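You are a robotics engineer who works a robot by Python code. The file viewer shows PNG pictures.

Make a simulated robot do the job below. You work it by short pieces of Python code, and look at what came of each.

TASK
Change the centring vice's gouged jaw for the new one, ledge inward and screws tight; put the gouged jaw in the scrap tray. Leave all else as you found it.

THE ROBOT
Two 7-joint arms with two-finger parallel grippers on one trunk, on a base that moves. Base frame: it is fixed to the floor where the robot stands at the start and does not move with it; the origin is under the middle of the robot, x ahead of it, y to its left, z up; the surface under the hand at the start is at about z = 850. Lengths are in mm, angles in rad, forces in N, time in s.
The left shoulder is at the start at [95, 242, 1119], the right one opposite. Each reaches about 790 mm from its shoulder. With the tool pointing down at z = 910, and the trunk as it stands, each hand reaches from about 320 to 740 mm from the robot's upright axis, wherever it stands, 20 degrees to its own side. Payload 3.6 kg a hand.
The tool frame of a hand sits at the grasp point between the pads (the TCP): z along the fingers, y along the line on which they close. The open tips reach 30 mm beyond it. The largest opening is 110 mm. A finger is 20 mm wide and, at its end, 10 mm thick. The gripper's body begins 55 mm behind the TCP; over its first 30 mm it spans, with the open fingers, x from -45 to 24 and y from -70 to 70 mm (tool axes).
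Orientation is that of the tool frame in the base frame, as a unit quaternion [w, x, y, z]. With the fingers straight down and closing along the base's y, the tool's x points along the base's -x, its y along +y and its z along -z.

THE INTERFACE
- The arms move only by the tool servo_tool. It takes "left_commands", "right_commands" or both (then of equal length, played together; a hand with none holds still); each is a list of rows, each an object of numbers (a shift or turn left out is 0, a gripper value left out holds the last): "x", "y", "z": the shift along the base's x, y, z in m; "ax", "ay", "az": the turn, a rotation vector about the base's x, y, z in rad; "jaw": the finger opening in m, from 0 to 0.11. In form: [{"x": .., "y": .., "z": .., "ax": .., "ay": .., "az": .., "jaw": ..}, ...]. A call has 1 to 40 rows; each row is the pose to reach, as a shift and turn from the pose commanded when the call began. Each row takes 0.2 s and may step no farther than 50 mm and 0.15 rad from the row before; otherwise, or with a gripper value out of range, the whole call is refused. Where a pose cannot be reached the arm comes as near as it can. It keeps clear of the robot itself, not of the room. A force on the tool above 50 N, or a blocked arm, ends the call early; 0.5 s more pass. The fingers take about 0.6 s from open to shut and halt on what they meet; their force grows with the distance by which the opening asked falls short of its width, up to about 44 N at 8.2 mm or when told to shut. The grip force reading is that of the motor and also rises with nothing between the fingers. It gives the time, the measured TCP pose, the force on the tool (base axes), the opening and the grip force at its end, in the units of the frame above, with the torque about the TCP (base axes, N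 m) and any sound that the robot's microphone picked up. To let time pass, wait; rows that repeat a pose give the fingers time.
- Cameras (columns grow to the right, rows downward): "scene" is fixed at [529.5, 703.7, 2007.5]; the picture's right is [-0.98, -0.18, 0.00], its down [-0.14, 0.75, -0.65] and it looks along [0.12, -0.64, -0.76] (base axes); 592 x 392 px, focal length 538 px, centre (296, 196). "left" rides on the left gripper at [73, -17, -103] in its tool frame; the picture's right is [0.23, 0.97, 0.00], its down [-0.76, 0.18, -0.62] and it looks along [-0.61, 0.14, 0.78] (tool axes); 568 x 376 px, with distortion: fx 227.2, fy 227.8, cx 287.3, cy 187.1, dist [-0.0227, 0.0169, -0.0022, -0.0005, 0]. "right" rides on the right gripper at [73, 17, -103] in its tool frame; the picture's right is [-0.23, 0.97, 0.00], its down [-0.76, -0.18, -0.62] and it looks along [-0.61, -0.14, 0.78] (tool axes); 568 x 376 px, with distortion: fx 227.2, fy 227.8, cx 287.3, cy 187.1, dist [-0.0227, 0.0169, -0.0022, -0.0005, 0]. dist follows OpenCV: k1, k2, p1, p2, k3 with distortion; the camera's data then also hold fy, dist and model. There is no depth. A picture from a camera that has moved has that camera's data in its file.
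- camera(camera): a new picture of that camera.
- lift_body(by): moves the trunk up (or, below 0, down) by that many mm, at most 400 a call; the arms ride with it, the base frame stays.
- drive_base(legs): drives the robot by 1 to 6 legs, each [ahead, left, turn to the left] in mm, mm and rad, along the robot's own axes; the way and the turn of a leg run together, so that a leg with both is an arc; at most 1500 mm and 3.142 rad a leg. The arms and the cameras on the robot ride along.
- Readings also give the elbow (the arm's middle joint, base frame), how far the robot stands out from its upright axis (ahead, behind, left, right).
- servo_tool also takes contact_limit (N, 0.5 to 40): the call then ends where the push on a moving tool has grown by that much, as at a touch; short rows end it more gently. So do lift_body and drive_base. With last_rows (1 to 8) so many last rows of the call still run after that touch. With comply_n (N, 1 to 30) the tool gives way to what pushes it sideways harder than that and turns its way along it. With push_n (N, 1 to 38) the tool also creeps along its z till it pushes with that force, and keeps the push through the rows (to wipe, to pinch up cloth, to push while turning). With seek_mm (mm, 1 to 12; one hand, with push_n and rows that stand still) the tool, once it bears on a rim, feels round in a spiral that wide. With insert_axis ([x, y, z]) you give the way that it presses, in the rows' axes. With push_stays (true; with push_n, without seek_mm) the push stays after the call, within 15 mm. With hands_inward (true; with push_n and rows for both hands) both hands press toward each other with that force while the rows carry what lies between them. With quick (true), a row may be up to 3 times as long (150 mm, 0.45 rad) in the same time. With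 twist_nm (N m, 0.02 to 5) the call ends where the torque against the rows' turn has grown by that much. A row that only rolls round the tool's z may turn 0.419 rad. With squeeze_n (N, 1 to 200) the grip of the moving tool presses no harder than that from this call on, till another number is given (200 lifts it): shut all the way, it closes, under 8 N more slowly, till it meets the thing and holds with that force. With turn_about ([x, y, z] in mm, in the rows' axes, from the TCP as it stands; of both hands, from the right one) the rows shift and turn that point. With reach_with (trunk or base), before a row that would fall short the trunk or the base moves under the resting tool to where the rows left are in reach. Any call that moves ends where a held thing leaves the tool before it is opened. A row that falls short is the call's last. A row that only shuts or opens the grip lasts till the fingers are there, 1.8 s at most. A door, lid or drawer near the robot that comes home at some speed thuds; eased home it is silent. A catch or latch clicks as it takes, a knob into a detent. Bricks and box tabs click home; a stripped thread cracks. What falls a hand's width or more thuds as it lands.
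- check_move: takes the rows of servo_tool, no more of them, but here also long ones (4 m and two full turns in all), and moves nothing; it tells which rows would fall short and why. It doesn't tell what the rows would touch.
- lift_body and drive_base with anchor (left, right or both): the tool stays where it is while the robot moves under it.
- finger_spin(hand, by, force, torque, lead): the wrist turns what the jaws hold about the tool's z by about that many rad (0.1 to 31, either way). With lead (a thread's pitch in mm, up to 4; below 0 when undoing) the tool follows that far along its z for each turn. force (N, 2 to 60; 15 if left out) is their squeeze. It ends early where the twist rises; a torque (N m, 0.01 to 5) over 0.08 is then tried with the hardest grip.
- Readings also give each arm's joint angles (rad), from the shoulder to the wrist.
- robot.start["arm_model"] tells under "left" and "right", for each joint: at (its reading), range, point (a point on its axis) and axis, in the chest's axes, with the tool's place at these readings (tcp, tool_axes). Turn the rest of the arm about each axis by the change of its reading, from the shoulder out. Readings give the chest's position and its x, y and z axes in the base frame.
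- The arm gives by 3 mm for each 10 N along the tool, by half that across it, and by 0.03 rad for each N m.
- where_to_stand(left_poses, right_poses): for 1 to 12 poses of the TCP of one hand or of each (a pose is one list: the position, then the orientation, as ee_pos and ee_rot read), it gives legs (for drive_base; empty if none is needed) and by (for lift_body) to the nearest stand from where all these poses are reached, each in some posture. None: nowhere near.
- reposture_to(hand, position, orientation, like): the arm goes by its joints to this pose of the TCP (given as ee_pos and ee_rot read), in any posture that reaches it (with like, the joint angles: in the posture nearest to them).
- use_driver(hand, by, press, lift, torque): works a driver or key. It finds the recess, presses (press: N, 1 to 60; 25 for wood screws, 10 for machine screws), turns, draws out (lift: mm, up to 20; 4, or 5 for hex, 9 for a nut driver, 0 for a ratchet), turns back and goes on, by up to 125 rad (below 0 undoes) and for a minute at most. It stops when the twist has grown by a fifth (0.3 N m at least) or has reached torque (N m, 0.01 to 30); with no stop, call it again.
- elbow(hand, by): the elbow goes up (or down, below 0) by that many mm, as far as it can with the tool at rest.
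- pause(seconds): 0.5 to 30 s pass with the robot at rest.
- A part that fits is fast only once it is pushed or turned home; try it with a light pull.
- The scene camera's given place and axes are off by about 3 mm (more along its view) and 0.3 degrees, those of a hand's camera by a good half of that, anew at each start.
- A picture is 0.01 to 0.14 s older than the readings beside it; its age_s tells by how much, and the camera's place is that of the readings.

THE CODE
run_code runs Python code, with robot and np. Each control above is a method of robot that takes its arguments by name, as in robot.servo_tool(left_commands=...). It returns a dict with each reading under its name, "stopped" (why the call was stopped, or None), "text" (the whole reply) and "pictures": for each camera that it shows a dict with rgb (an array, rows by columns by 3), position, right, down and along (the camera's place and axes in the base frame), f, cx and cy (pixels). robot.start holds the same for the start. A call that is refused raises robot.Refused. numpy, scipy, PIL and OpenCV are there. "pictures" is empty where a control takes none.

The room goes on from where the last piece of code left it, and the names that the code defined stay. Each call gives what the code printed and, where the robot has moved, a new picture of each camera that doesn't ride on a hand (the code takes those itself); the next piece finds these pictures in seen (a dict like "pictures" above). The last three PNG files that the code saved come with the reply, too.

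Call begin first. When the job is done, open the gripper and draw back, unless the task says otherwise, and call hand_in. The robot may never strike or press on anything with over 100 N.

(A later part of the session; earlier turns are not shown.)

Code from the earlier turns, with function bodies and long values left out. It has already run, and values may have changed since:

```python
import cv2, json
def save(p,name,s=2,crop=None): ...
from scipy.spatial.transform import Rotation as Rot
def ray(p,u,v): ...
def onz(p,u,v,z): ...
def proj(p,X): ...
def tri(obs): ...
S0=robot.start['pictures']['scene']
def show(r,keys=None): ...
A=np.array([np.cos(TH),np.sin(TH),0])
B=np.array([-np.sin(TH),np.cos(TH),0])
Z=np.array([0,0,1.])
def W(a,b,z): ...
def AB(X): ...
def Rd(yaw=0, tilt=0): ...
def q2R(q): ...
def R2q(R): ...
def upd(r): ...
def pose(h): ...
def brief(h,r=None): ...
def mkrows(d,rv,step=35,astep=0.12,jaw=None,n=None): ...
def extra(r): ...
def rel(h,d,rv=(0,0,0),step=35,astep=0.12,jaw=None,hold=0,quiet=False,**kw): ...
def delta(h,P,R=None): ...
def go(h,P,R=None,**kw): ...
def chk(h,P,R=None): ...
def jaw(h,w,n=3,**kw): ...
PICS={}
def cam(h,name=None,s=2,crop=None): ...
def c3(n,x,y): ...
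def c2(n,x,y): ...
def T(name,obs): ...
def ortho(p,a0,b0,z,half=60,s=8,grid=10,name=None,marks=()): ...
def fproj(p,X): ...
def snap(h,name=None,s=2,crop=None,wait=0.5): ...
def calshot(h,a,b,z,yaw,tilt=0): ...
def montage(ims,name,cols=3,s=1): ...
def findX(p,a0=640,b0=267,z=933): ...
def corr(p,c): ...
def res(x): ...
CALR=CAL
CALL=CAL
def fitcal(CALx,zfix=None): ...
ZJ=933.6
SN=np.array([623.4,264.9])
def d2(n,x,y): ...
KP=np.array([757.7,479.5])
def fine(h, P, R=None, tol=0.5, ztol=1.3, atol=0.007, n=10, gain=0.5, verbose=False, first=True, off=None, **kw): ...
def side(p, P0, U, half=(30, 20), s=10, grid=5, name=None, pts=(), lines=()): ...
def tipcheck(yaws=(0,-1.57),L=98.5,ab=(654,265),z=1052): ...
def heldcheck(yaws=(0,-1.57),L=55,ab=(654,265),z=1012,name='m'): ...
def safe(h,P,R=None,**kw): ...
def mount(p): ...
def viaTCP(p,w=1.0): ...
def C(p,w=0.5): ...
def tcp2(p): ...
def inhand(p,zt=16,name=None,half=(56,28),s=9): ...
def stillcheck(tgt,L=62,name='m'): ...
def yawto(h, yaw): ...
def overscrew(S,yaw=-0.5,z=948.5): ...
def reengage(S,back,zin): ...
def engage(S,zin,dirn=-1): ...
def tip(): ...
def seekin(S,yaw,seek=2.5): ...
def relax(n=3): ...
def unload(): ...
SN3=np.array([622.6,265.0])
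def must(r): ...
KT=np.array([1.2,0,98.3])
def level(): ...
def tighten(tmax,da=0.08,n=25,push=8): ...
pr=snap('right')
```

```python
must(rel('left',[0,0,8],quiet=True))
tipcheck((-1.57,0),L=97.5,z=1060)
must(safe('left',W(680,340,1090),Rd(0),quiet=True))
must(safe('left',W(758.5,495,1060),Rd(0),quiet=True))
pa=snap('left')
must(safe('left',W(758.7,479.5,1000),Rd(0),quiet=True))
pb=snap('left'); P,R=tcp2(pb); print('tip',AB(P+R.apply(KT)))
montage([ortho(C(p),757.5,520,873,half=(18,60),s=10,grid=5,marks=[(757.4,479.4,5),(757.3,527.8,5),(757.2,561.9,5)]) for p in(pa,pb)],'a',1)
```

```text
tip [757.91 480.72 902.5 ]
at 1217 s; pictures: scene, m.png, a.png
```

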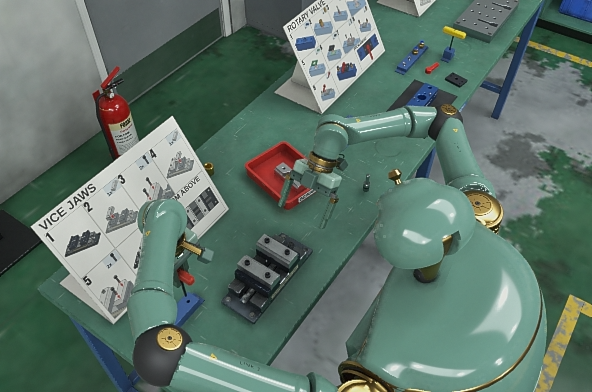

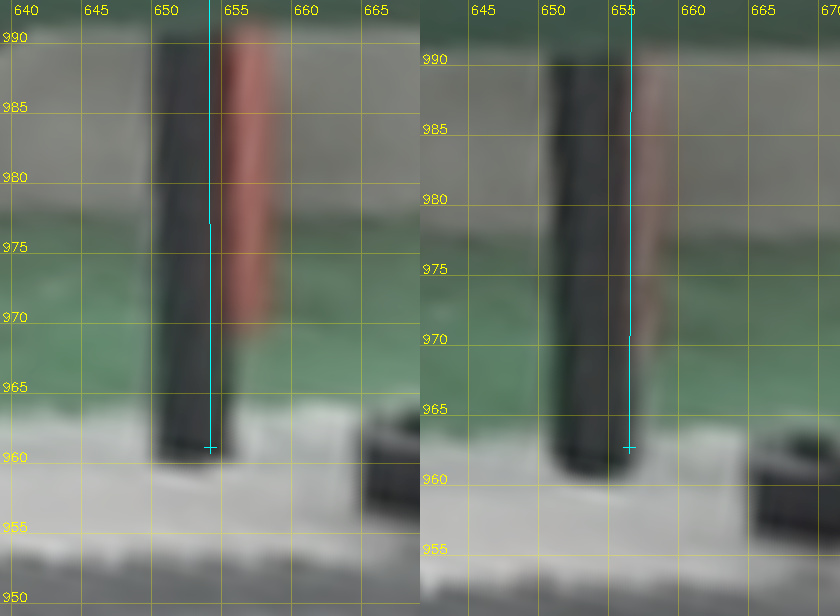

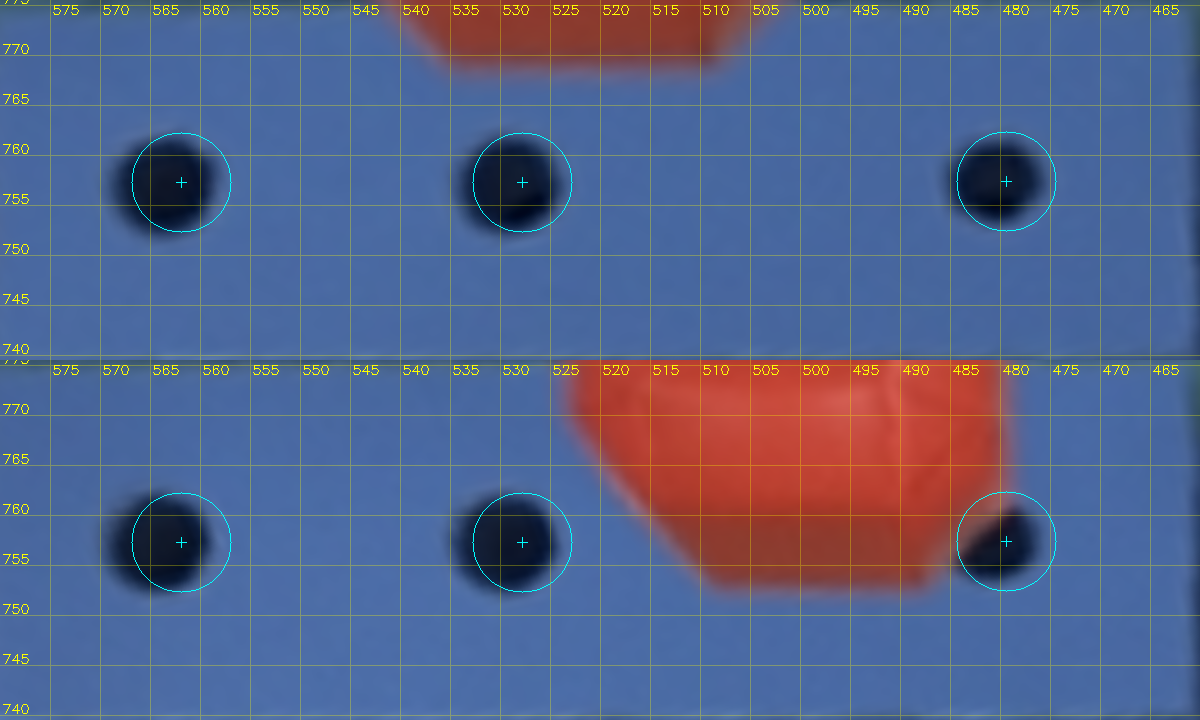

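```python
KT=np.array([1.6,0,98.0])
must(rel('left',[0,0,-24],step=3,contact_limit=4))
pb=snap('left'); P,R=tcp2(pb); t=AB(P+R.apply(KT)); print('tip',t)
must(rel('left',W(0.6*(757.4-t[0]),0.6*(480.0-t[1]),0),hold=1,quiet=True))
r=rel('left',[0,0,-28],step=1.2,contact_limit=5)
upd(robot.pause(seconds=0.5)); brief('left'); print(tip())
```

```text
left t 1219.4 abz [759.1  480.41 975.7 ] rot [-0.002, -0.0, -0.002] F [-0.32 -0.26 -0.3 ] T [-0.02  0.    0.02] gap 17.0 gf 42.8 stop: None
  >> left joints allow a turn about the tool's z of: [5.061, -1.92] | stops so far: 1, the hardest at 55 N
tip [757.65 479.69 877.5 ]
left t 1221.9 abz [758.53 478.28 973.5 ] rot [0.002, 0.002, -0.002] F [-1.61 -0.08 -0.4 ] T [0.03 0.16 0.04] gap 17.0 gf 42.4 stop: stopped in row 5 (left hand): the force on the tool changed by as much as was asked; the commanded pose now lies on the row's line, as far along as the tool got
  >> left joints allow a turn about the tool's z of: [5.061, -1.92] | stops so far: 1, the hardest at 55 N | stopped in row 5 (left hand): the force on the tool changed by as much as was asked; the commanded pose now lies on the row's line, as far along as the tool got
left t 1222.4 abz [758.12 477.98 973.6 ] rot [0.002, 0.0, -0.004] F [-1.5   0.64 -1.1 ] T [0.06 0.08 0.  ] gap 17.0 gf 42.4 stop: None
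[756.47 478.18 875.6 ]
at 1222 s; pictures: scene
```

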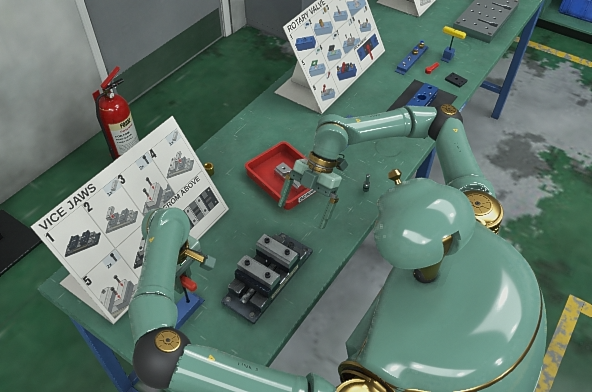

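```python
rel('left',W(-0.5,1.0,0.3),hold=1)
r=rel('left',[0,0,-25],step=1,contact_limit=5)
upd(robot.pause(seconds=0.5)); brief('left'); print(tip())
```

```text
left t 1222.8 abz [757.34 481.37 974.3 ] rot [-0.002, -0.002, -0.002] F [ 0.41  0.07 -0.9 ] T [ 0.02 -0.01  0.02] gap 17.0 gf 42.7 stop: None
  >> left joints allow a turn about the tool's z of: [5.061, -1.92] | stops so far: 1, the hardest at 55 N
left t 1228.7 abz [758.79 481.81 951.8 ] rot [-0.004, -0.001, -0.002] F [-1.69 -0.88 -0.2 ] T [-0.03  0.1   0.01] gap 17.0 gf 42.7 stop: stopped in row 25 (left hand): the force on the tool changed by as much as was asked; the commanded pose now lies on the row's line, as far along as the tool got
  >> left joints allow a turn about the tool's z of: [5.061, -1.92] | stops so far: 1, the hardest at 55 N | stopped in row 25 (left hand): the force on the tool changed by as much as was asked; the commanded pose now lies on the row's line, as far along as the tool got
left t 1229.2 abz [758.67 482.08 951.7 ] rot [-0.006, -0.001, -0.002] F [ 0.   -1.21  0.6 ] T [-0.08  0.05  0.  ] gap 17.0 gf 42.7 stop: None
[757.19 481.51 853.7 ]
at 1229 s; pictures: scene
```

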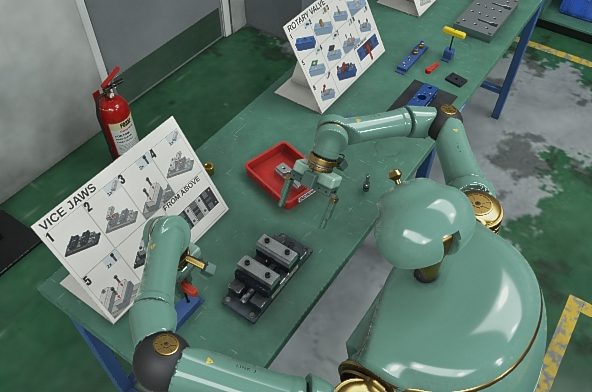

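```python
jaw('left',50,n=3)
must(rel('left',[0,0,50],step=5,contact_limit=4))
must(rel('left',[0,0,60],quiet=True))
must(safe('left',W(700,500,1080),Rd(0),quiet=True,jaw=110))
snap('left','f1',2)
pr=snap('right'); side(C(pr),W(653,265,930),A,half=(25,58),s=11,name='a')
must(safe('right',W(640,100,1040),Rd(1.57,0),quiet=True))
must(safe('left',W(650,305,1060),Rd(0),quiet=True))
must(safe('left',W(650,305,1000),Rd(0),quiet=True,contact_limit=5))
pf=snap('left','f2',3,(130,0,480,230))
```

```text
left t 1230.1 abz [757.79 481.35 950.9 ] rot [-0.006, -0.001, -0.002] F [ 0.58 -0.07  0.1 ] T [-0.01  0.   -0.01] gap 50.1 gf 0.1 stop: None
  >> left joints allow a turn about the tool's z of: [5.061, -1.92] | stops so far: 1, the hardest at 55 N
left t 1232.6 abz [ 757.11  479.95 1001.7 ] rot [-0.006, -0.001, -0.004] F [-0.15 -0.4  -0.6 ] T [-0.01 -0.02  0.02] gap 50.1 gf 0.2 stop: None
  >> left joints allow a turn about the tool's z of: [5.061, -1.92] | stops so far: 1, the hardest at 55 N
at 1242 s; pictures: scene, f1.png, a.png, f2.png
```

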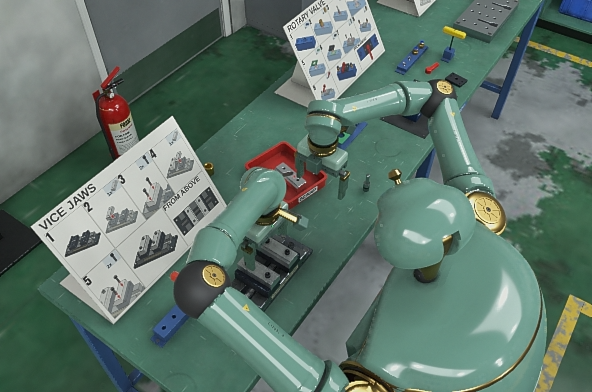

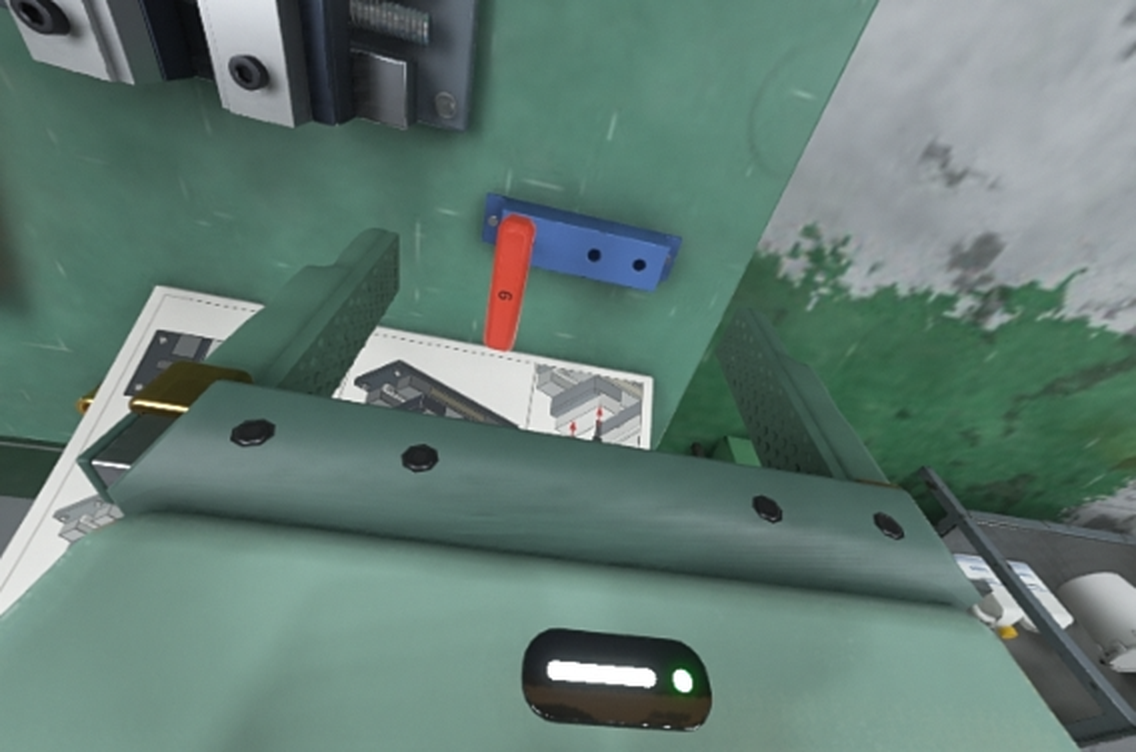

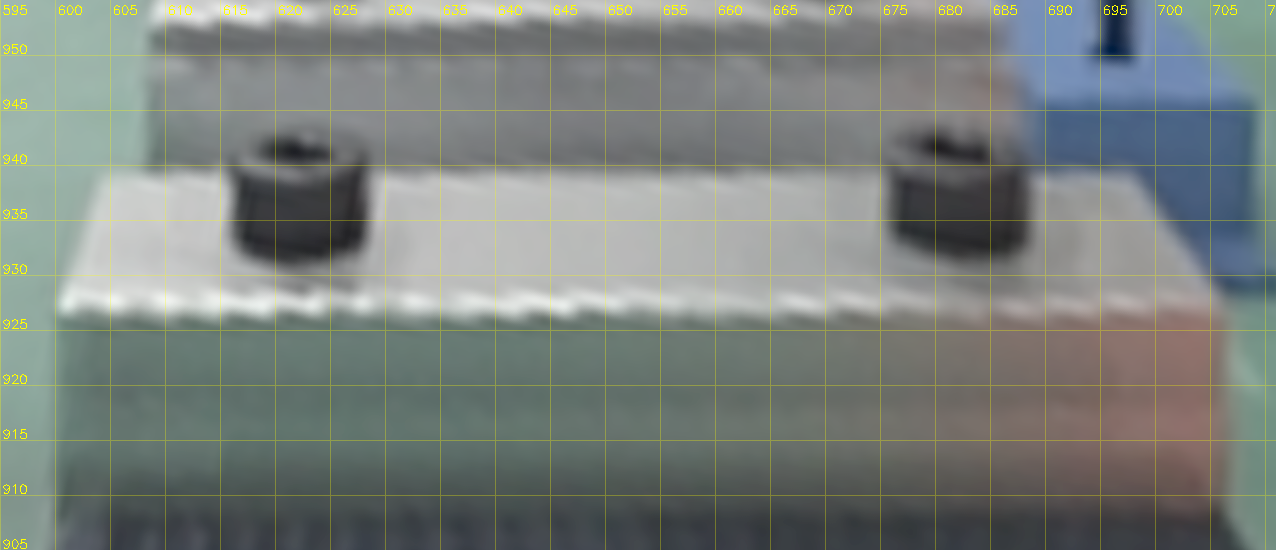

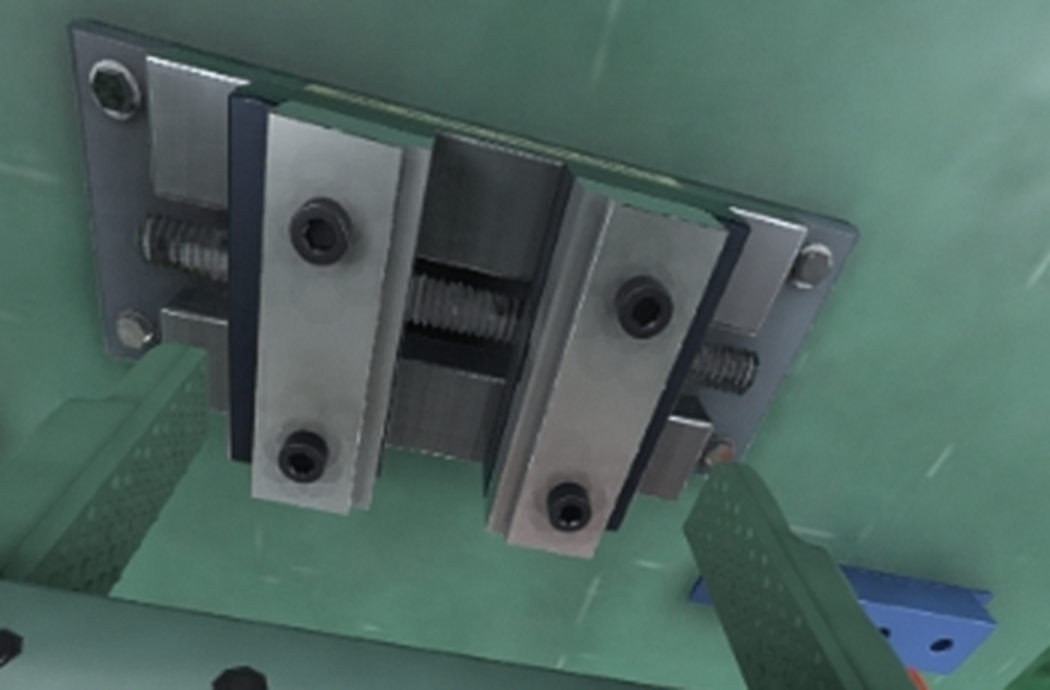

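```python
ortho(C(pf),653,305,ZJ,half=(58,68),s=7,grid=5,name='a')
must(safe('left',W(640,330,1110),Rd(0),quiet=True))
must(safe('left',W(620,500,1120),Rd(0),quiet=True))
must(safe('right',W(620,90,1100),Rd(1.57,0),quiet=True))
r=upd(robot.drive_base(legs=[[-330,0,0]])); brief('left'); brief('right'); extra(r)
S1=robot.camera(camera='scene')['pictures']['scene']
montage([S0['rgb'][20:370,20:480],S1['rgb'][20:370,20:480]],'m',2,2)
```

```text
left t 1247.8 abz [ 294.34  501.97 1119.3 ] rot [-0.002, 0.002, -0.0] F [ 0.53 -0.2   0.3 ] T [0.02 0.03 0.  ] gap 109.9 gf 0.0 stop: None
right t 1247.8 abz [ 295.26   88.97 1100.  ] rot [-0.003, 0.002, 1.566] F [ 0.55  0.25 -0.3 ] T [-0.    0.05  0.01] gap 110.1 gf 0.1 stop: None
  >> stops so far: 1, the hardest at 55 N
at 1248 s; pictures: scene, a.png, m.png
```

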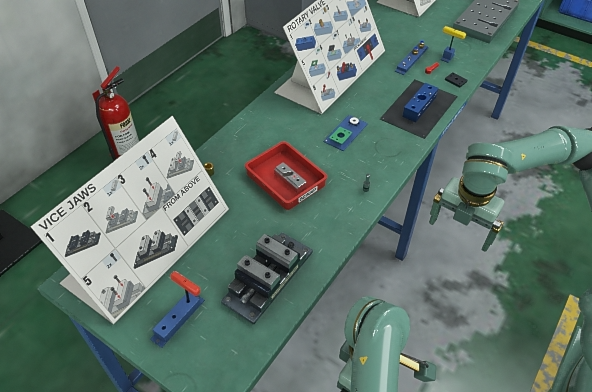

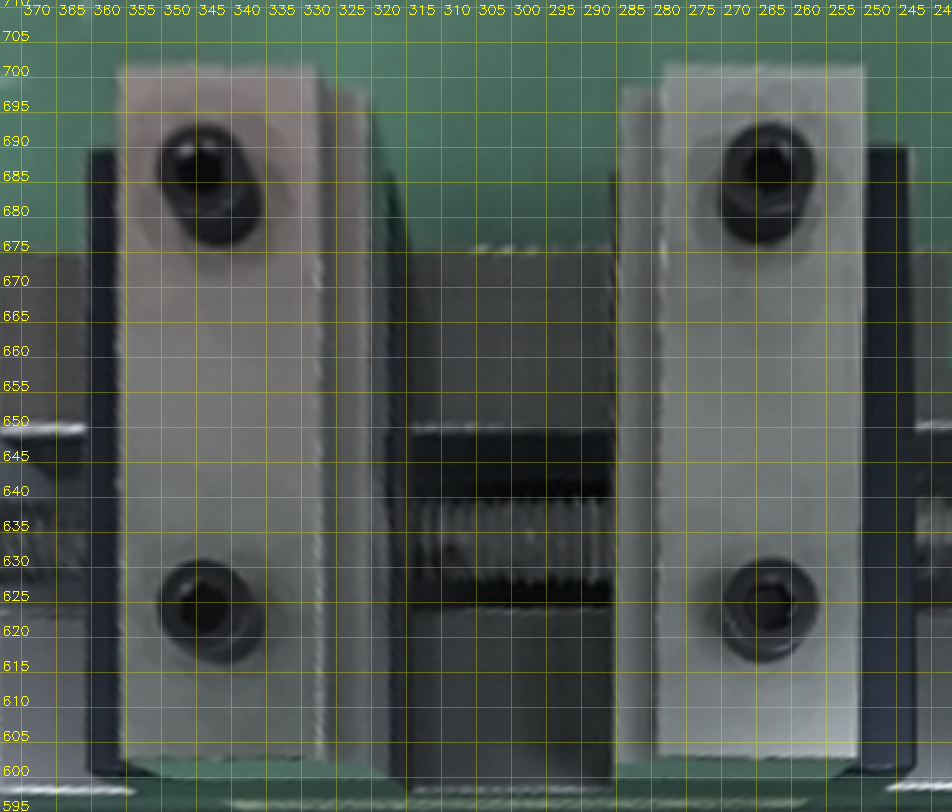

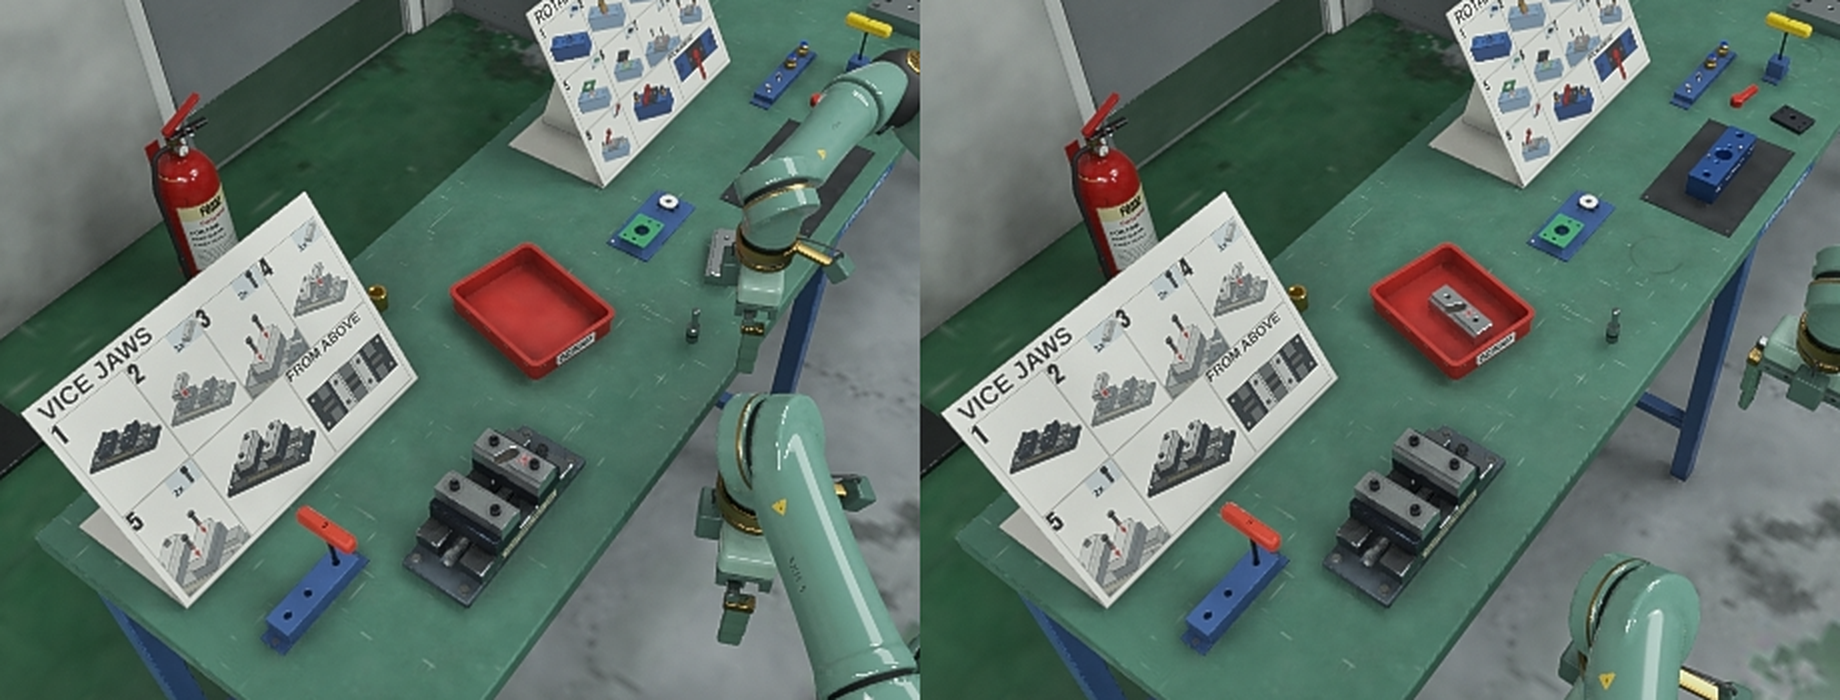

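```python
def edge(p,b0,sign,a0=610,a1=696):
    s=10; im=ortho(C(p),(a0+a1)/2,b0,ZJ,half=((a1-a0)/2,4),s=s,grid=0).astype(float).mean(2)
    g=sign*np.gradient(cv2.GaussianBlur(im,(0,0),2),axis=1)
    w=np.clip(g-0.5*g.max(1,keepdims=True),0,None); x=(w*(np.arange(im.shape[1])+.5)).sum(1)/w.sum(1)
    b=b0+4-x/s; a=a1-(np.arange(len(b))+.5)/s
    c=np.polyfit(a-653,b,1); m=np.abs(np.polyval(c,a-653)-b)<0.4; c=np.polyfit(a[m]-653,b[m],1)
    return round(c[0]*1000,1),round(c[1],2),round(m.mean(),2)
for n,p in dict(old_o1=PICS['o1'],old_o3=PICS['o3'],old_L2=CALL[2],old_R2=CALR[2],new_pl5=PICS['pl5'],final=pf).items():
    print(n,'changed jaw',edge(p,250.8,-1),'other jaw',edge(p,357,1))
```

```text
old_o1 changed jaw (np.float64(3.4), np.float64(251.33), np.float64(1.0)) other jaw (np.float64(6.9), np.float64(358.28), np.float64(1.0))
old_o3 changed jaw (np.float64(4.1), np.float64(252.13), np.float64(0.92)) other jaw (np.float64(6.9), np.float64(358.05), np.float64(1.0))
old_L2 changed jaw (np.float64(6.0), np.float64(250.14), np.float64(1.0)) other jaw (np.float64(8.1), np.float64(357.02), np.float64(0.97))
old_R2 changed jaw (np.float64(4.1), np.float64(251.04), np.float64(1.0)) other jaw (np.float64(8.4), np.float64(358.11), np.float64(1.0))
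new_pl5 changed jaw (np.float64(5.7), np.float64(250.58), np.float64(0.99)) other jaw (np.float64(9.0), np.float64(358.27), np.float64(1.0))
final changed jaw (np.float64(-12.4), np.float64(249.81), np.float64(1.0)) other jaw (np.float64(4.2), np.float64(356.1), np.float64(1.0))
at 1248 s; pictures: none, as the robot has not moved
```

```python
r=upd(robot.drive_base(legs=[[325,0,0]])); extra(r); print(r['robot x, y, heading'])
must(safe('left',W(650,300,1080),Rd(0),quiet=True))
def jawstate(name=None):
    must(safe('left',W(650,300,990),Rd(0),quiet=True,jaw=110))
    p=snap('left',name,0); e1,e2=edge(p,250.8,-1),edge(p,357,1)
    print('skew vs other jaw (orig -3) %.1f mrad, spacing (orig 106.9) %.2f'%(e1[0]-e2[0],e2[1]-e1[1]),e1,e2); return p
p=jawstate('js0')
ortho(C(p),653,262,917,half=(58,35),s=8,grid=5,name='a');
must(safe('left',W(590,275,985),Rd(0,-0.3),quiet=True,contact_limit=5))
p=snap('left','e2',3,(130,0,480,230))
side(C(p),W(602.8,275,915),-B,half=(28,50),s=11,name='b');
```

```text
>> stops so far: 1, the hardest at 55 N
[308.3, 218.0, -0.426]
skew vs other jaw (orig -3) -13.6 mrad, spacing (orig 106.9) 107.39 (np.float64(-9.1), np.float64(250.95), np.float64(1.0)) (np.float64(4.5), np.float64(358.34), np.float64(1.0))
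at 1260 s; pictures: scene, a.png, e2.png, b.png
```

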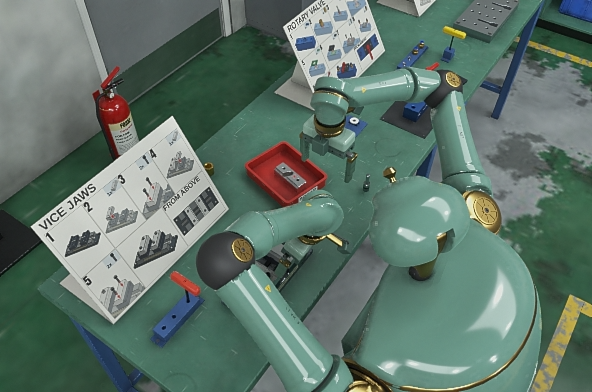

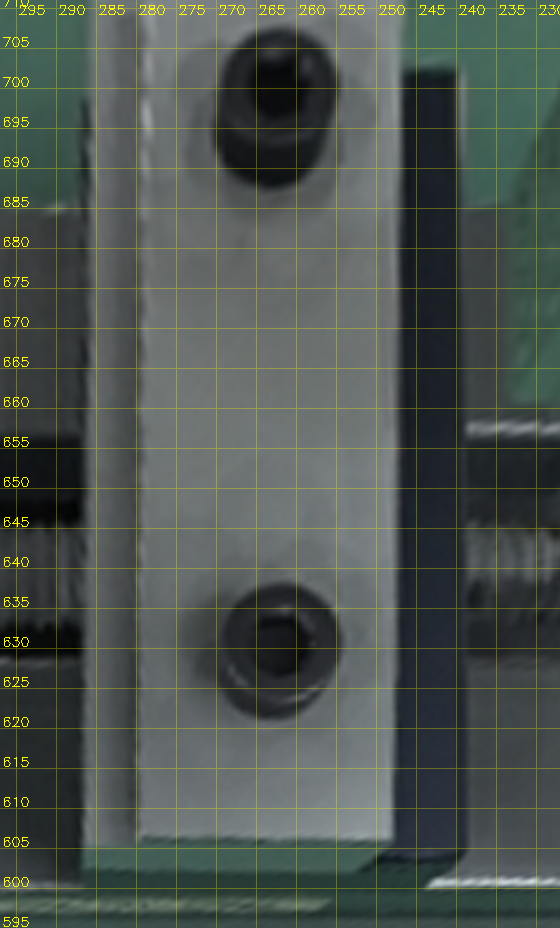

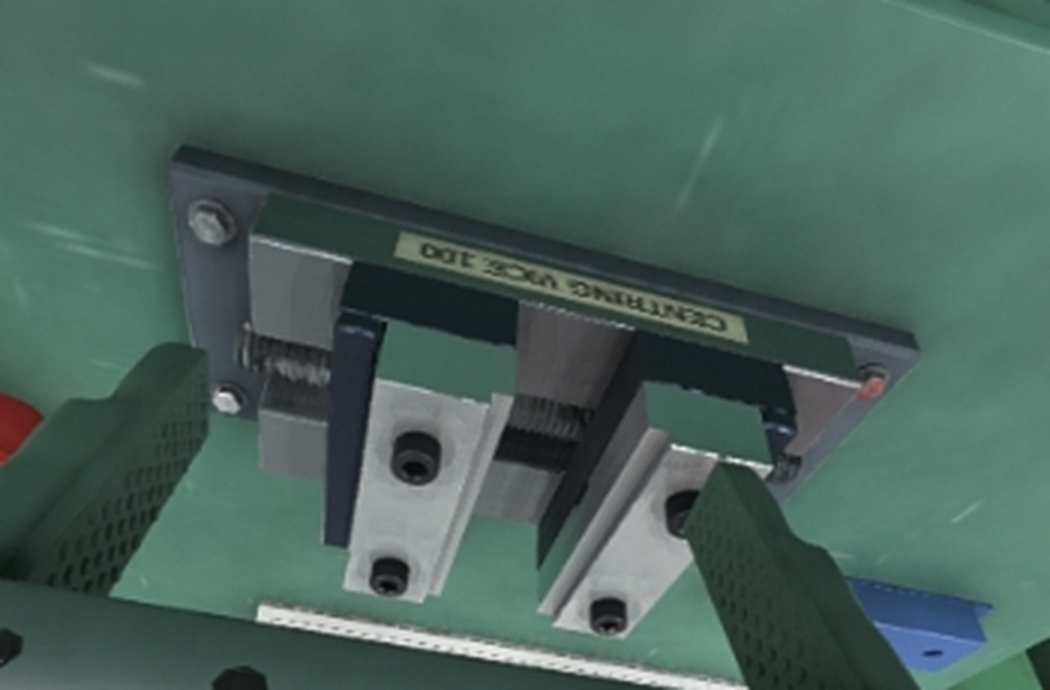

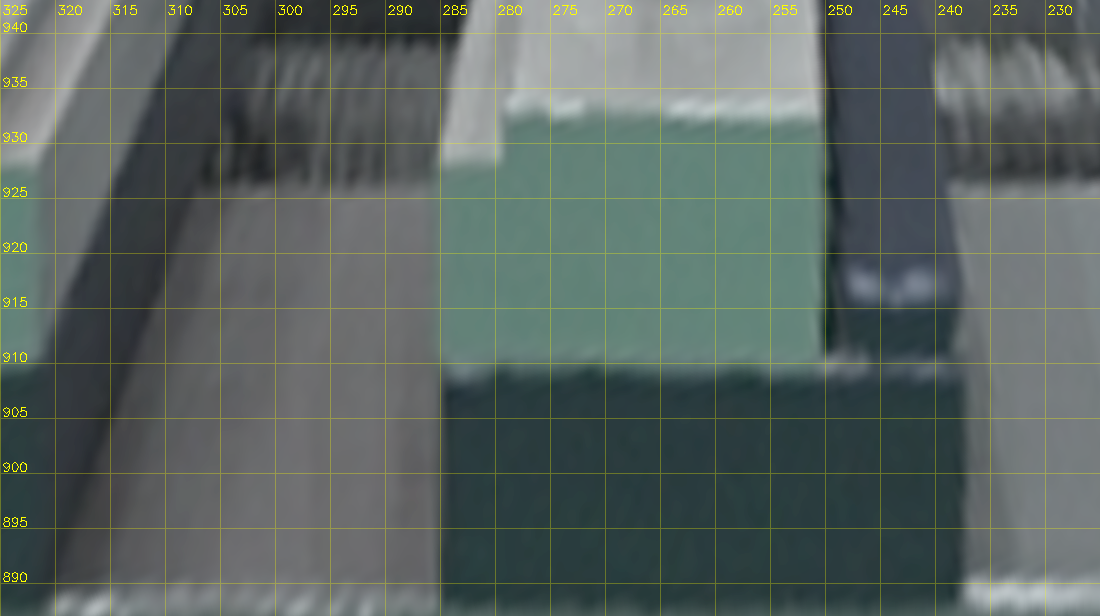

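```python
must(safe('left',W(620,270,1010),Rd(0),quiet=True))
must(safe('left',W(692,234,1000),Rd(0),quiet=True,jaw=0))
must(safe('left',W(692,234,951.5),Rd(0),step=3,contact_limit=4))
p=snap('left','pu0',3,(130,0,480,230))
def myskew(p): return edge(p,250.3,-1,a0=608,a1=668),edge(p,357,1,a0=608,a1=690)
print(myskew(p))
r=rel('left',W(0,8,0),step=0.7,contact_limit=3)
for i in range(10):
    r=rel('left',W(0,0.7,0),hold=1,quiet=True); brief('left')
    p=snap('left',wait=0); print('   ',myskew(p))
    if AB(r['left_contact_force'])[1]<-19 or r['stopped']: break
```

```text
left t 1266.5 abz [691.22 232.87 951.3 ] rot [0.005, -0.005, 0.006] F [ 0.31 -0.19  0.  ] T [-0.01 -0.04  0.  ] gap 0.0 gf 34.1 stop: None
  >> left joints allow a turn about the tool's z of: [5.411, -1.571] | stops so far: 1, the hardest at 55 N
code105:5: RuntimeWarning: invalid value encountered in divide
  w=np.clip(g-0.5*g.max(1,keepdims=True),0,None); x=(w*(np.arange(im.shape[1])+.5)).sum(1)/w.sum(1)
Traceback (most recent call last):
  File "code107", line 7, in <module>
    print(myskew(p))
          ~~~~~~^^^
  File "code107", line 6, in myskew
    def myskew(p): return edge(p,250.3,-1,a0=608,a1=668),edge(p,357,1,a0=608,a1=690)
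                                                         ~~~~^^^^^^^^^^^^^^^^^^^^^^^
  File "code105", line 7, in edge
    c=np.polyfit(a-653,b,1); m=np.abs(np.polyval(c,a-653)-b)<0.4; c=np.polyfit(a[m]-653,b[m],1)
                                                                    ~~~~~~~~~~^^^^^^^^^^^^^^^^^
TypeError: expected non-empty vector for x
at 1267 s; pictures: scene, pu0.png
```

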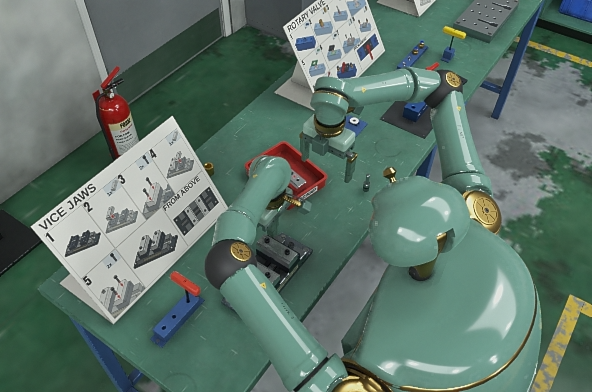

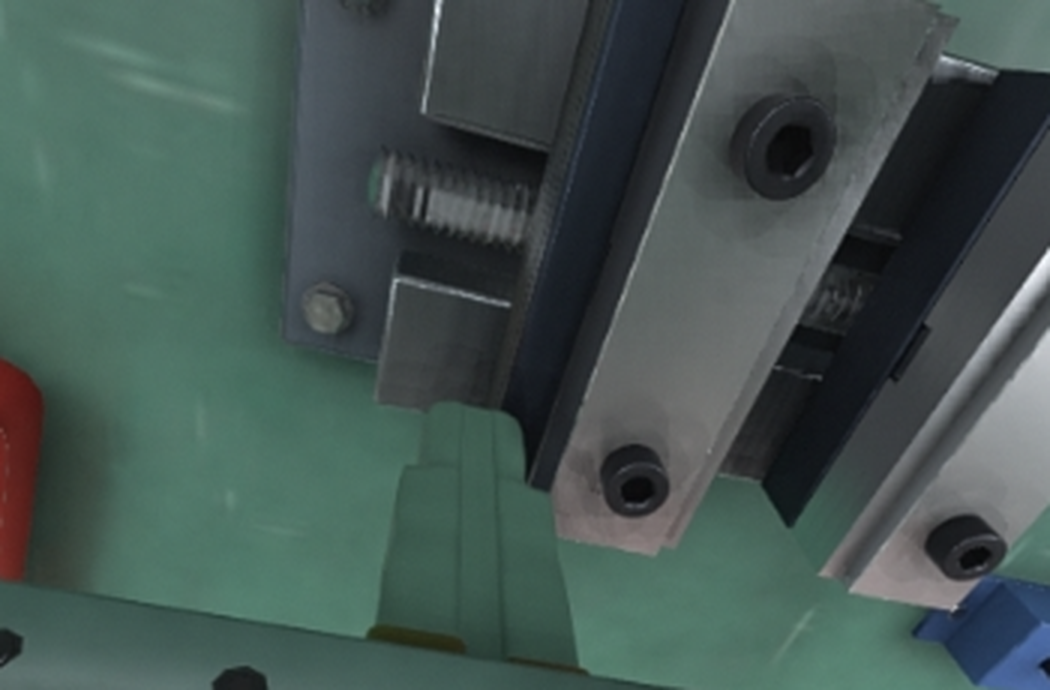

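```python
r=rel('left',W(0,10,0),step=0.7,contact_limit=3)
ims=[snap('left')]
for i in range(10):
    r=rel('left',W(0,0.7,0),hold=1,quiet=True); brief('left')
    if AB(r['left_contact_force'])[1]<-19 or r['stopped']: break
ims.append(snap('left'))
must(rel('left',W(0,-10,0),step=2))
must(rel('left',W(0,0,50),step=5,contact_limit=5))
p=jawstate('js1')
```

```text
left t 1270.1 abz [691.02 242.01 952.6 ] rot [0.006, -0.007, 0.004] F [ 1.16 -1.34 -0.2 ] T [-0.   -0.01 -0.03] gap 0.0 gf 33.7 stop: None
  >> left joints allow a turn about the tool's z of: [5.411, -1.571] | stops so far: 1, the hardest at 55 N
left t 1271.2 abz [690.94 242.19 952.7 ] rot [0.004, -0.007, 0.004] F [ 1.96 -3.83  1.2 ] T [-0.08 -0.04 -0.04] gap 0.0 gf 34.5 stop: None
left t 1271.7 abz [690.89 242.28 952.7 ] rot [0.003, -0.005, 0.004] F [ 0.9  -4.87  2.4 ] T [-0.06 -0.03 -0.07] gap 0.0 gf 33.5 stop: None
left t 1272.4 abz [691.04 242.46 952.7 ] rot [-0.002, -0.0, 0.002] F [ 0.51 -8.12  0.6 ] T [-0.19 -0.06 -0.02] gap 0.0 gf 33.9 stop: None
left t 1272.9 abz [691.04 242.46 952.7 ] rot [-0.002, -0.0, 0.002] F [ 0.95 -8.14  1.  ] T [-0.16 -0.06 -0.01] gap 0.0 gf 34.0 stop: None
left t 1273.4 abz [691.04 242.46 952.7 ] rot [-0.002, -0.0, 0.002] F [ 0.2  -9.14  0.3 ] T [-0.18 -0.04 -0.05] gap 0.0 gf 34.0 stop: None
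left t 1273.9 abz [690.99 242.55 952.8 ] rot [-0.004, -0.001, 0.002] F [  1.58 -10.49   0.2 ] T [-0.23  0.05 -0.01] gap 0.0 gf 34.4 stop: None
left t 1274.4 abz [691.08 242.59 952.8 ] rot [-0.004, -0.001, 0.002] F [  0.73 -10.54  -0.6 ] T [-0.23 -0.07 -0.03] gap 0.0 gf 33.4 stop: None
left t 1274.9 abz [691.68 242.97 953.2 ] rot [-0.007, 0.003, 0.002] F [  1.14 -14.09   0.7 ] T [-0.3  -0.12 -0.07] gap 0.0 gf 34.1 stop: None
left t 1275.4 abz [691.64 243.06 953.2 ] rot [-0.01, -0.0, -0.0] F [ -0.58 -14.66   0.9 ] T [-0.34 -0.15 -0.06] gap 0.0 gf 33.6 stop: None
left t 1275.9 abz [691.65 243.28 953.2 ] rot [-0.013, 0.001, -0.0] F [  2.1  -17.17   0.4 ] T [-0.4  -0.04 -0.03] gap 0.0 gf 34.2 stop: None
left t 1277.7 abz [692.61 241.41 951.  ] rot [0.006, -0.001, 0.002] F [0.1  0.26 1.  ] T [0.01 0.04 0.01] gap 0.0 gf 34.6 stop: None
  >> left joints allow a turn about the tool's z of: [5.411, -1.571] | stops so far: 1, the hardest at 55 N
left t 1280.2 abz [ 692.34  239.1  1000.5 ] rot [0.006, -0.001, 0.002] F [-0.34  0.5   0.1 ] T [-0.01 -0.   -0.02] gap 0.0 gf 33.7 stop: None
  >> left joints allow a turn about the tool's z of: [5.411, -1.396] | stops so far: 1, the hardest at 55 N
skew vs other jaw (orig -3) -15.3 mrad, spacing (orig 106.9) 106.21 (np.float64(-11.2), np.float64(251.16), np.float64(1.0)) (np.float64(4.1), np.float64(357.37), np.float64(1.0))
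at 1282 s; pictures: scene
```

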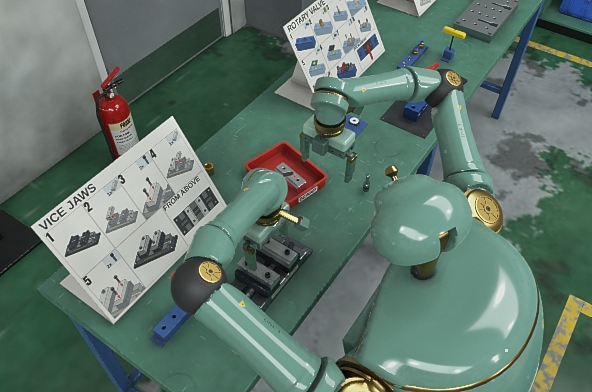

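```python
must(safe('left',W(660,320,1060),Rd(0),quiet=True,jaw=50))
must(safe('left',W(*KP,1050),Rd(0),quiet=True))
must(safe('right',W(645,100,1020),Rd(1.57,-0.6),quiet=True))
must(safe('right',W(650,155,985),Rd(1.57,-0.6),quiet=True,contact_limit=5))
must(safe('left',W(*KP,1000),Rd(0),quiet=True)); p1=snap('left')
must(safe('left',W(*KP,953),Rd(0),step=5,contact_limit=4))
p2=snap('left'); print(AB(tcp2(p2)[0]))
montage([inhand(p,zt=-7.4,half=(48,22)) for p in(PICS['g2'],p2)]+[ortho(C(p1),*KP,960.5,half=(48,22),s=9,grid=5,marks=[KP])],'a',3)
```

```text
left t 1292.5 abz [758.9  481.09 953.3 ] rot [0.002, 0.002, 0.002] F [0.5  0.12 0.2 ] T [-0.01 -0.02 -0.02] gap 50.0 gf 0.1 stop: None
  >> left joints allow a turn about the tool's z of: [5.061, -1.92] | stops so far: 1, the hardest at 55 N
[758.81 480.21 953.06]
at 1293 s; pictures: scene, a.png
```

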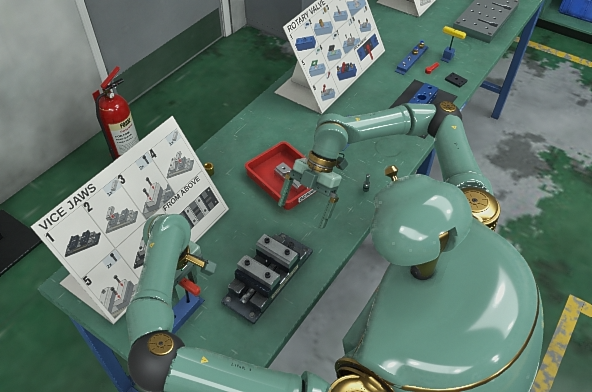

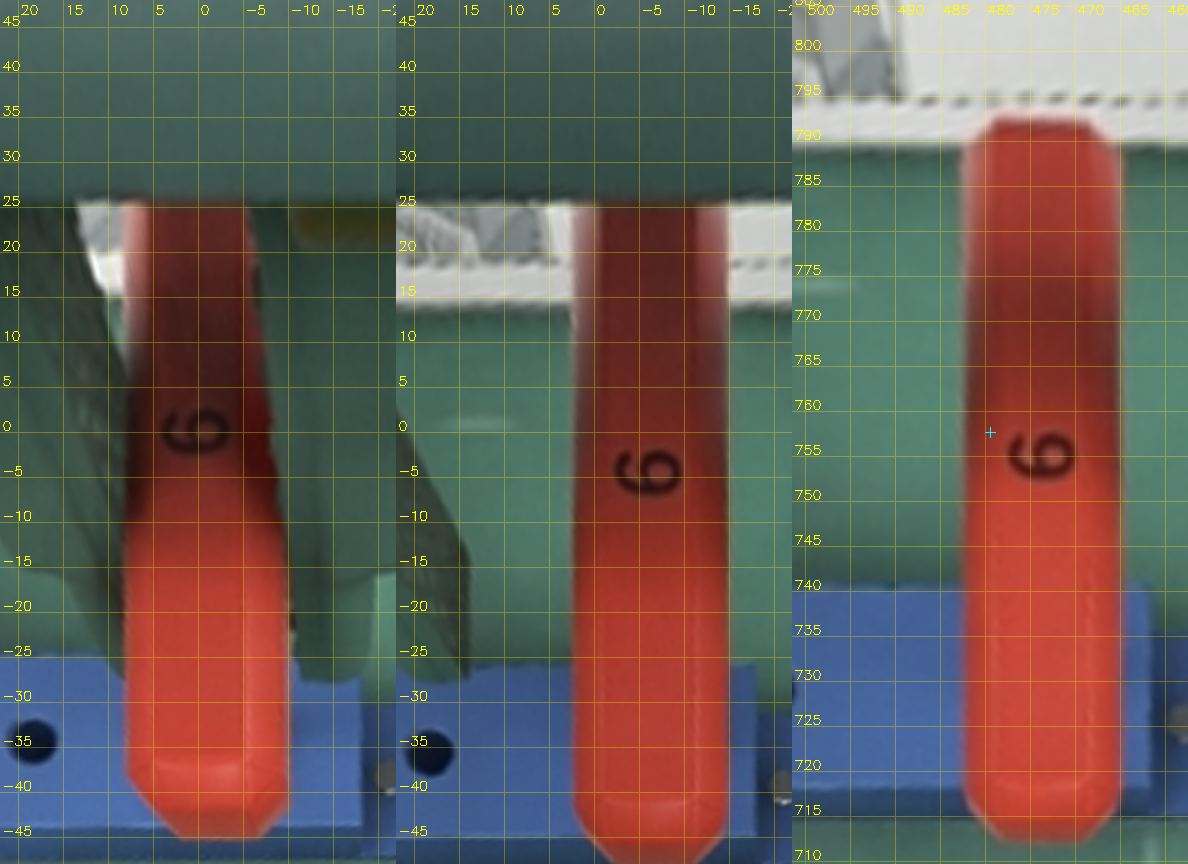

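```python
K6=W(754.7,473.9,960.3); ax=K6-W(757.4,480,864); ax/=np.linalg.norm(ax)
v=np.cross(Z,ax); RK=Rot.from_rotvec(v/np.linalg.norm(v)*np.arccos(ax[2]))*Rd(0)
must(safe('left',K6-7.4*ax,RK,step=2,astep=0.02,hold=1,contact_limit=4))
p2=snap('left')
montage([inhand(p,zt=-7.4,half=(48,22)) for p in(PICS['g2'],p2)],'a',2)
```

```text
left t 1294.2 abz [755.46 473.92 952.1 ] rot [0.059, -0.028, -0.0] F [ 0.2  -0.68  0.5 ] T [-0.04 -0.02  0.02] gap 50.0 gf 0.1 stop: None
  >> left joints allow a turn about the tool's z of: [5.061, -1.92] | stops so far: 1, the hardest at 55 N
at 1295 s; pictures: scene, a.png
```

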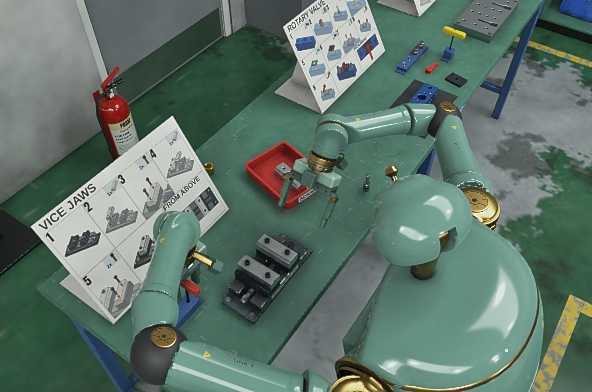

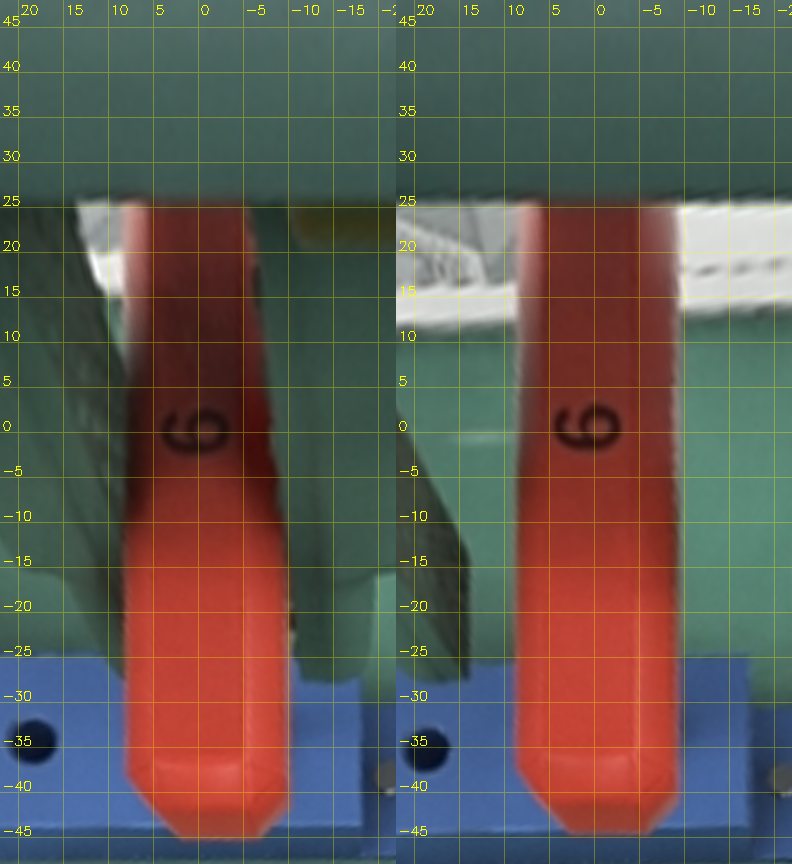

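```python
jaw('left',0,n=3,squeeze_n=200)
p,R=pose('left'); must(rel('left',[0,0,0],(Rd(0)*R.inv()).as_rotvec(),astep=0.015,hold=1,turn_about=[float(v) for v in R.apply([0,0,89])],contact_limit=10))
must(rel('left',[0,0,35],step=3,contact_limit=12))
must(rel('left',[0,0,100],quiet=True))
must(safe('left',W(654,265,1080),Rd(0),quiet=True))
tipcheck((0,-1.57,-3.0),L=98.7,z=1060)
```

```text
left t 1295.7 abz [755.43 474.23 951.6 ] rot [0.066, -0.029, -0.0] F [-0.29  0.64 -0.2 ] T [ 0.06 -0.03  0.01] gap 16.9 gf 43.3 stop: None
  >> left joints allow a turn about the tool's z of: [5.061, -1.92] | stops so far: 1, the hardest at 55 N
left t 1297.1 abz [758.74 480.47 953.8 ] rot [-0.008, -0.002, -0.0] F [-0.5  -0.34 -0.5 ] T [0.02 0.08 0.  ] gap 16.9 gf 44.0 stop: None
  >> left joints allow a turn about the tool's z of: [5.061, -1.92] | stops so far: 1, the hardest at 55 N
left t 1300.0 abz [757.16 481.29 989.  ] rot [-0.009, -0.004, -0.0] F [-0.26  0.32 -0.3 ] T [ 0.04 -0.02 -0.03] gap 16.9 gf 44.2 stop: None
  >> left joints allow a turn about the tool's z of: [5.061, -1.92] | stops so far: 1, the hardest at 55 N
at 1310 s; pictures: scene, m.png
```

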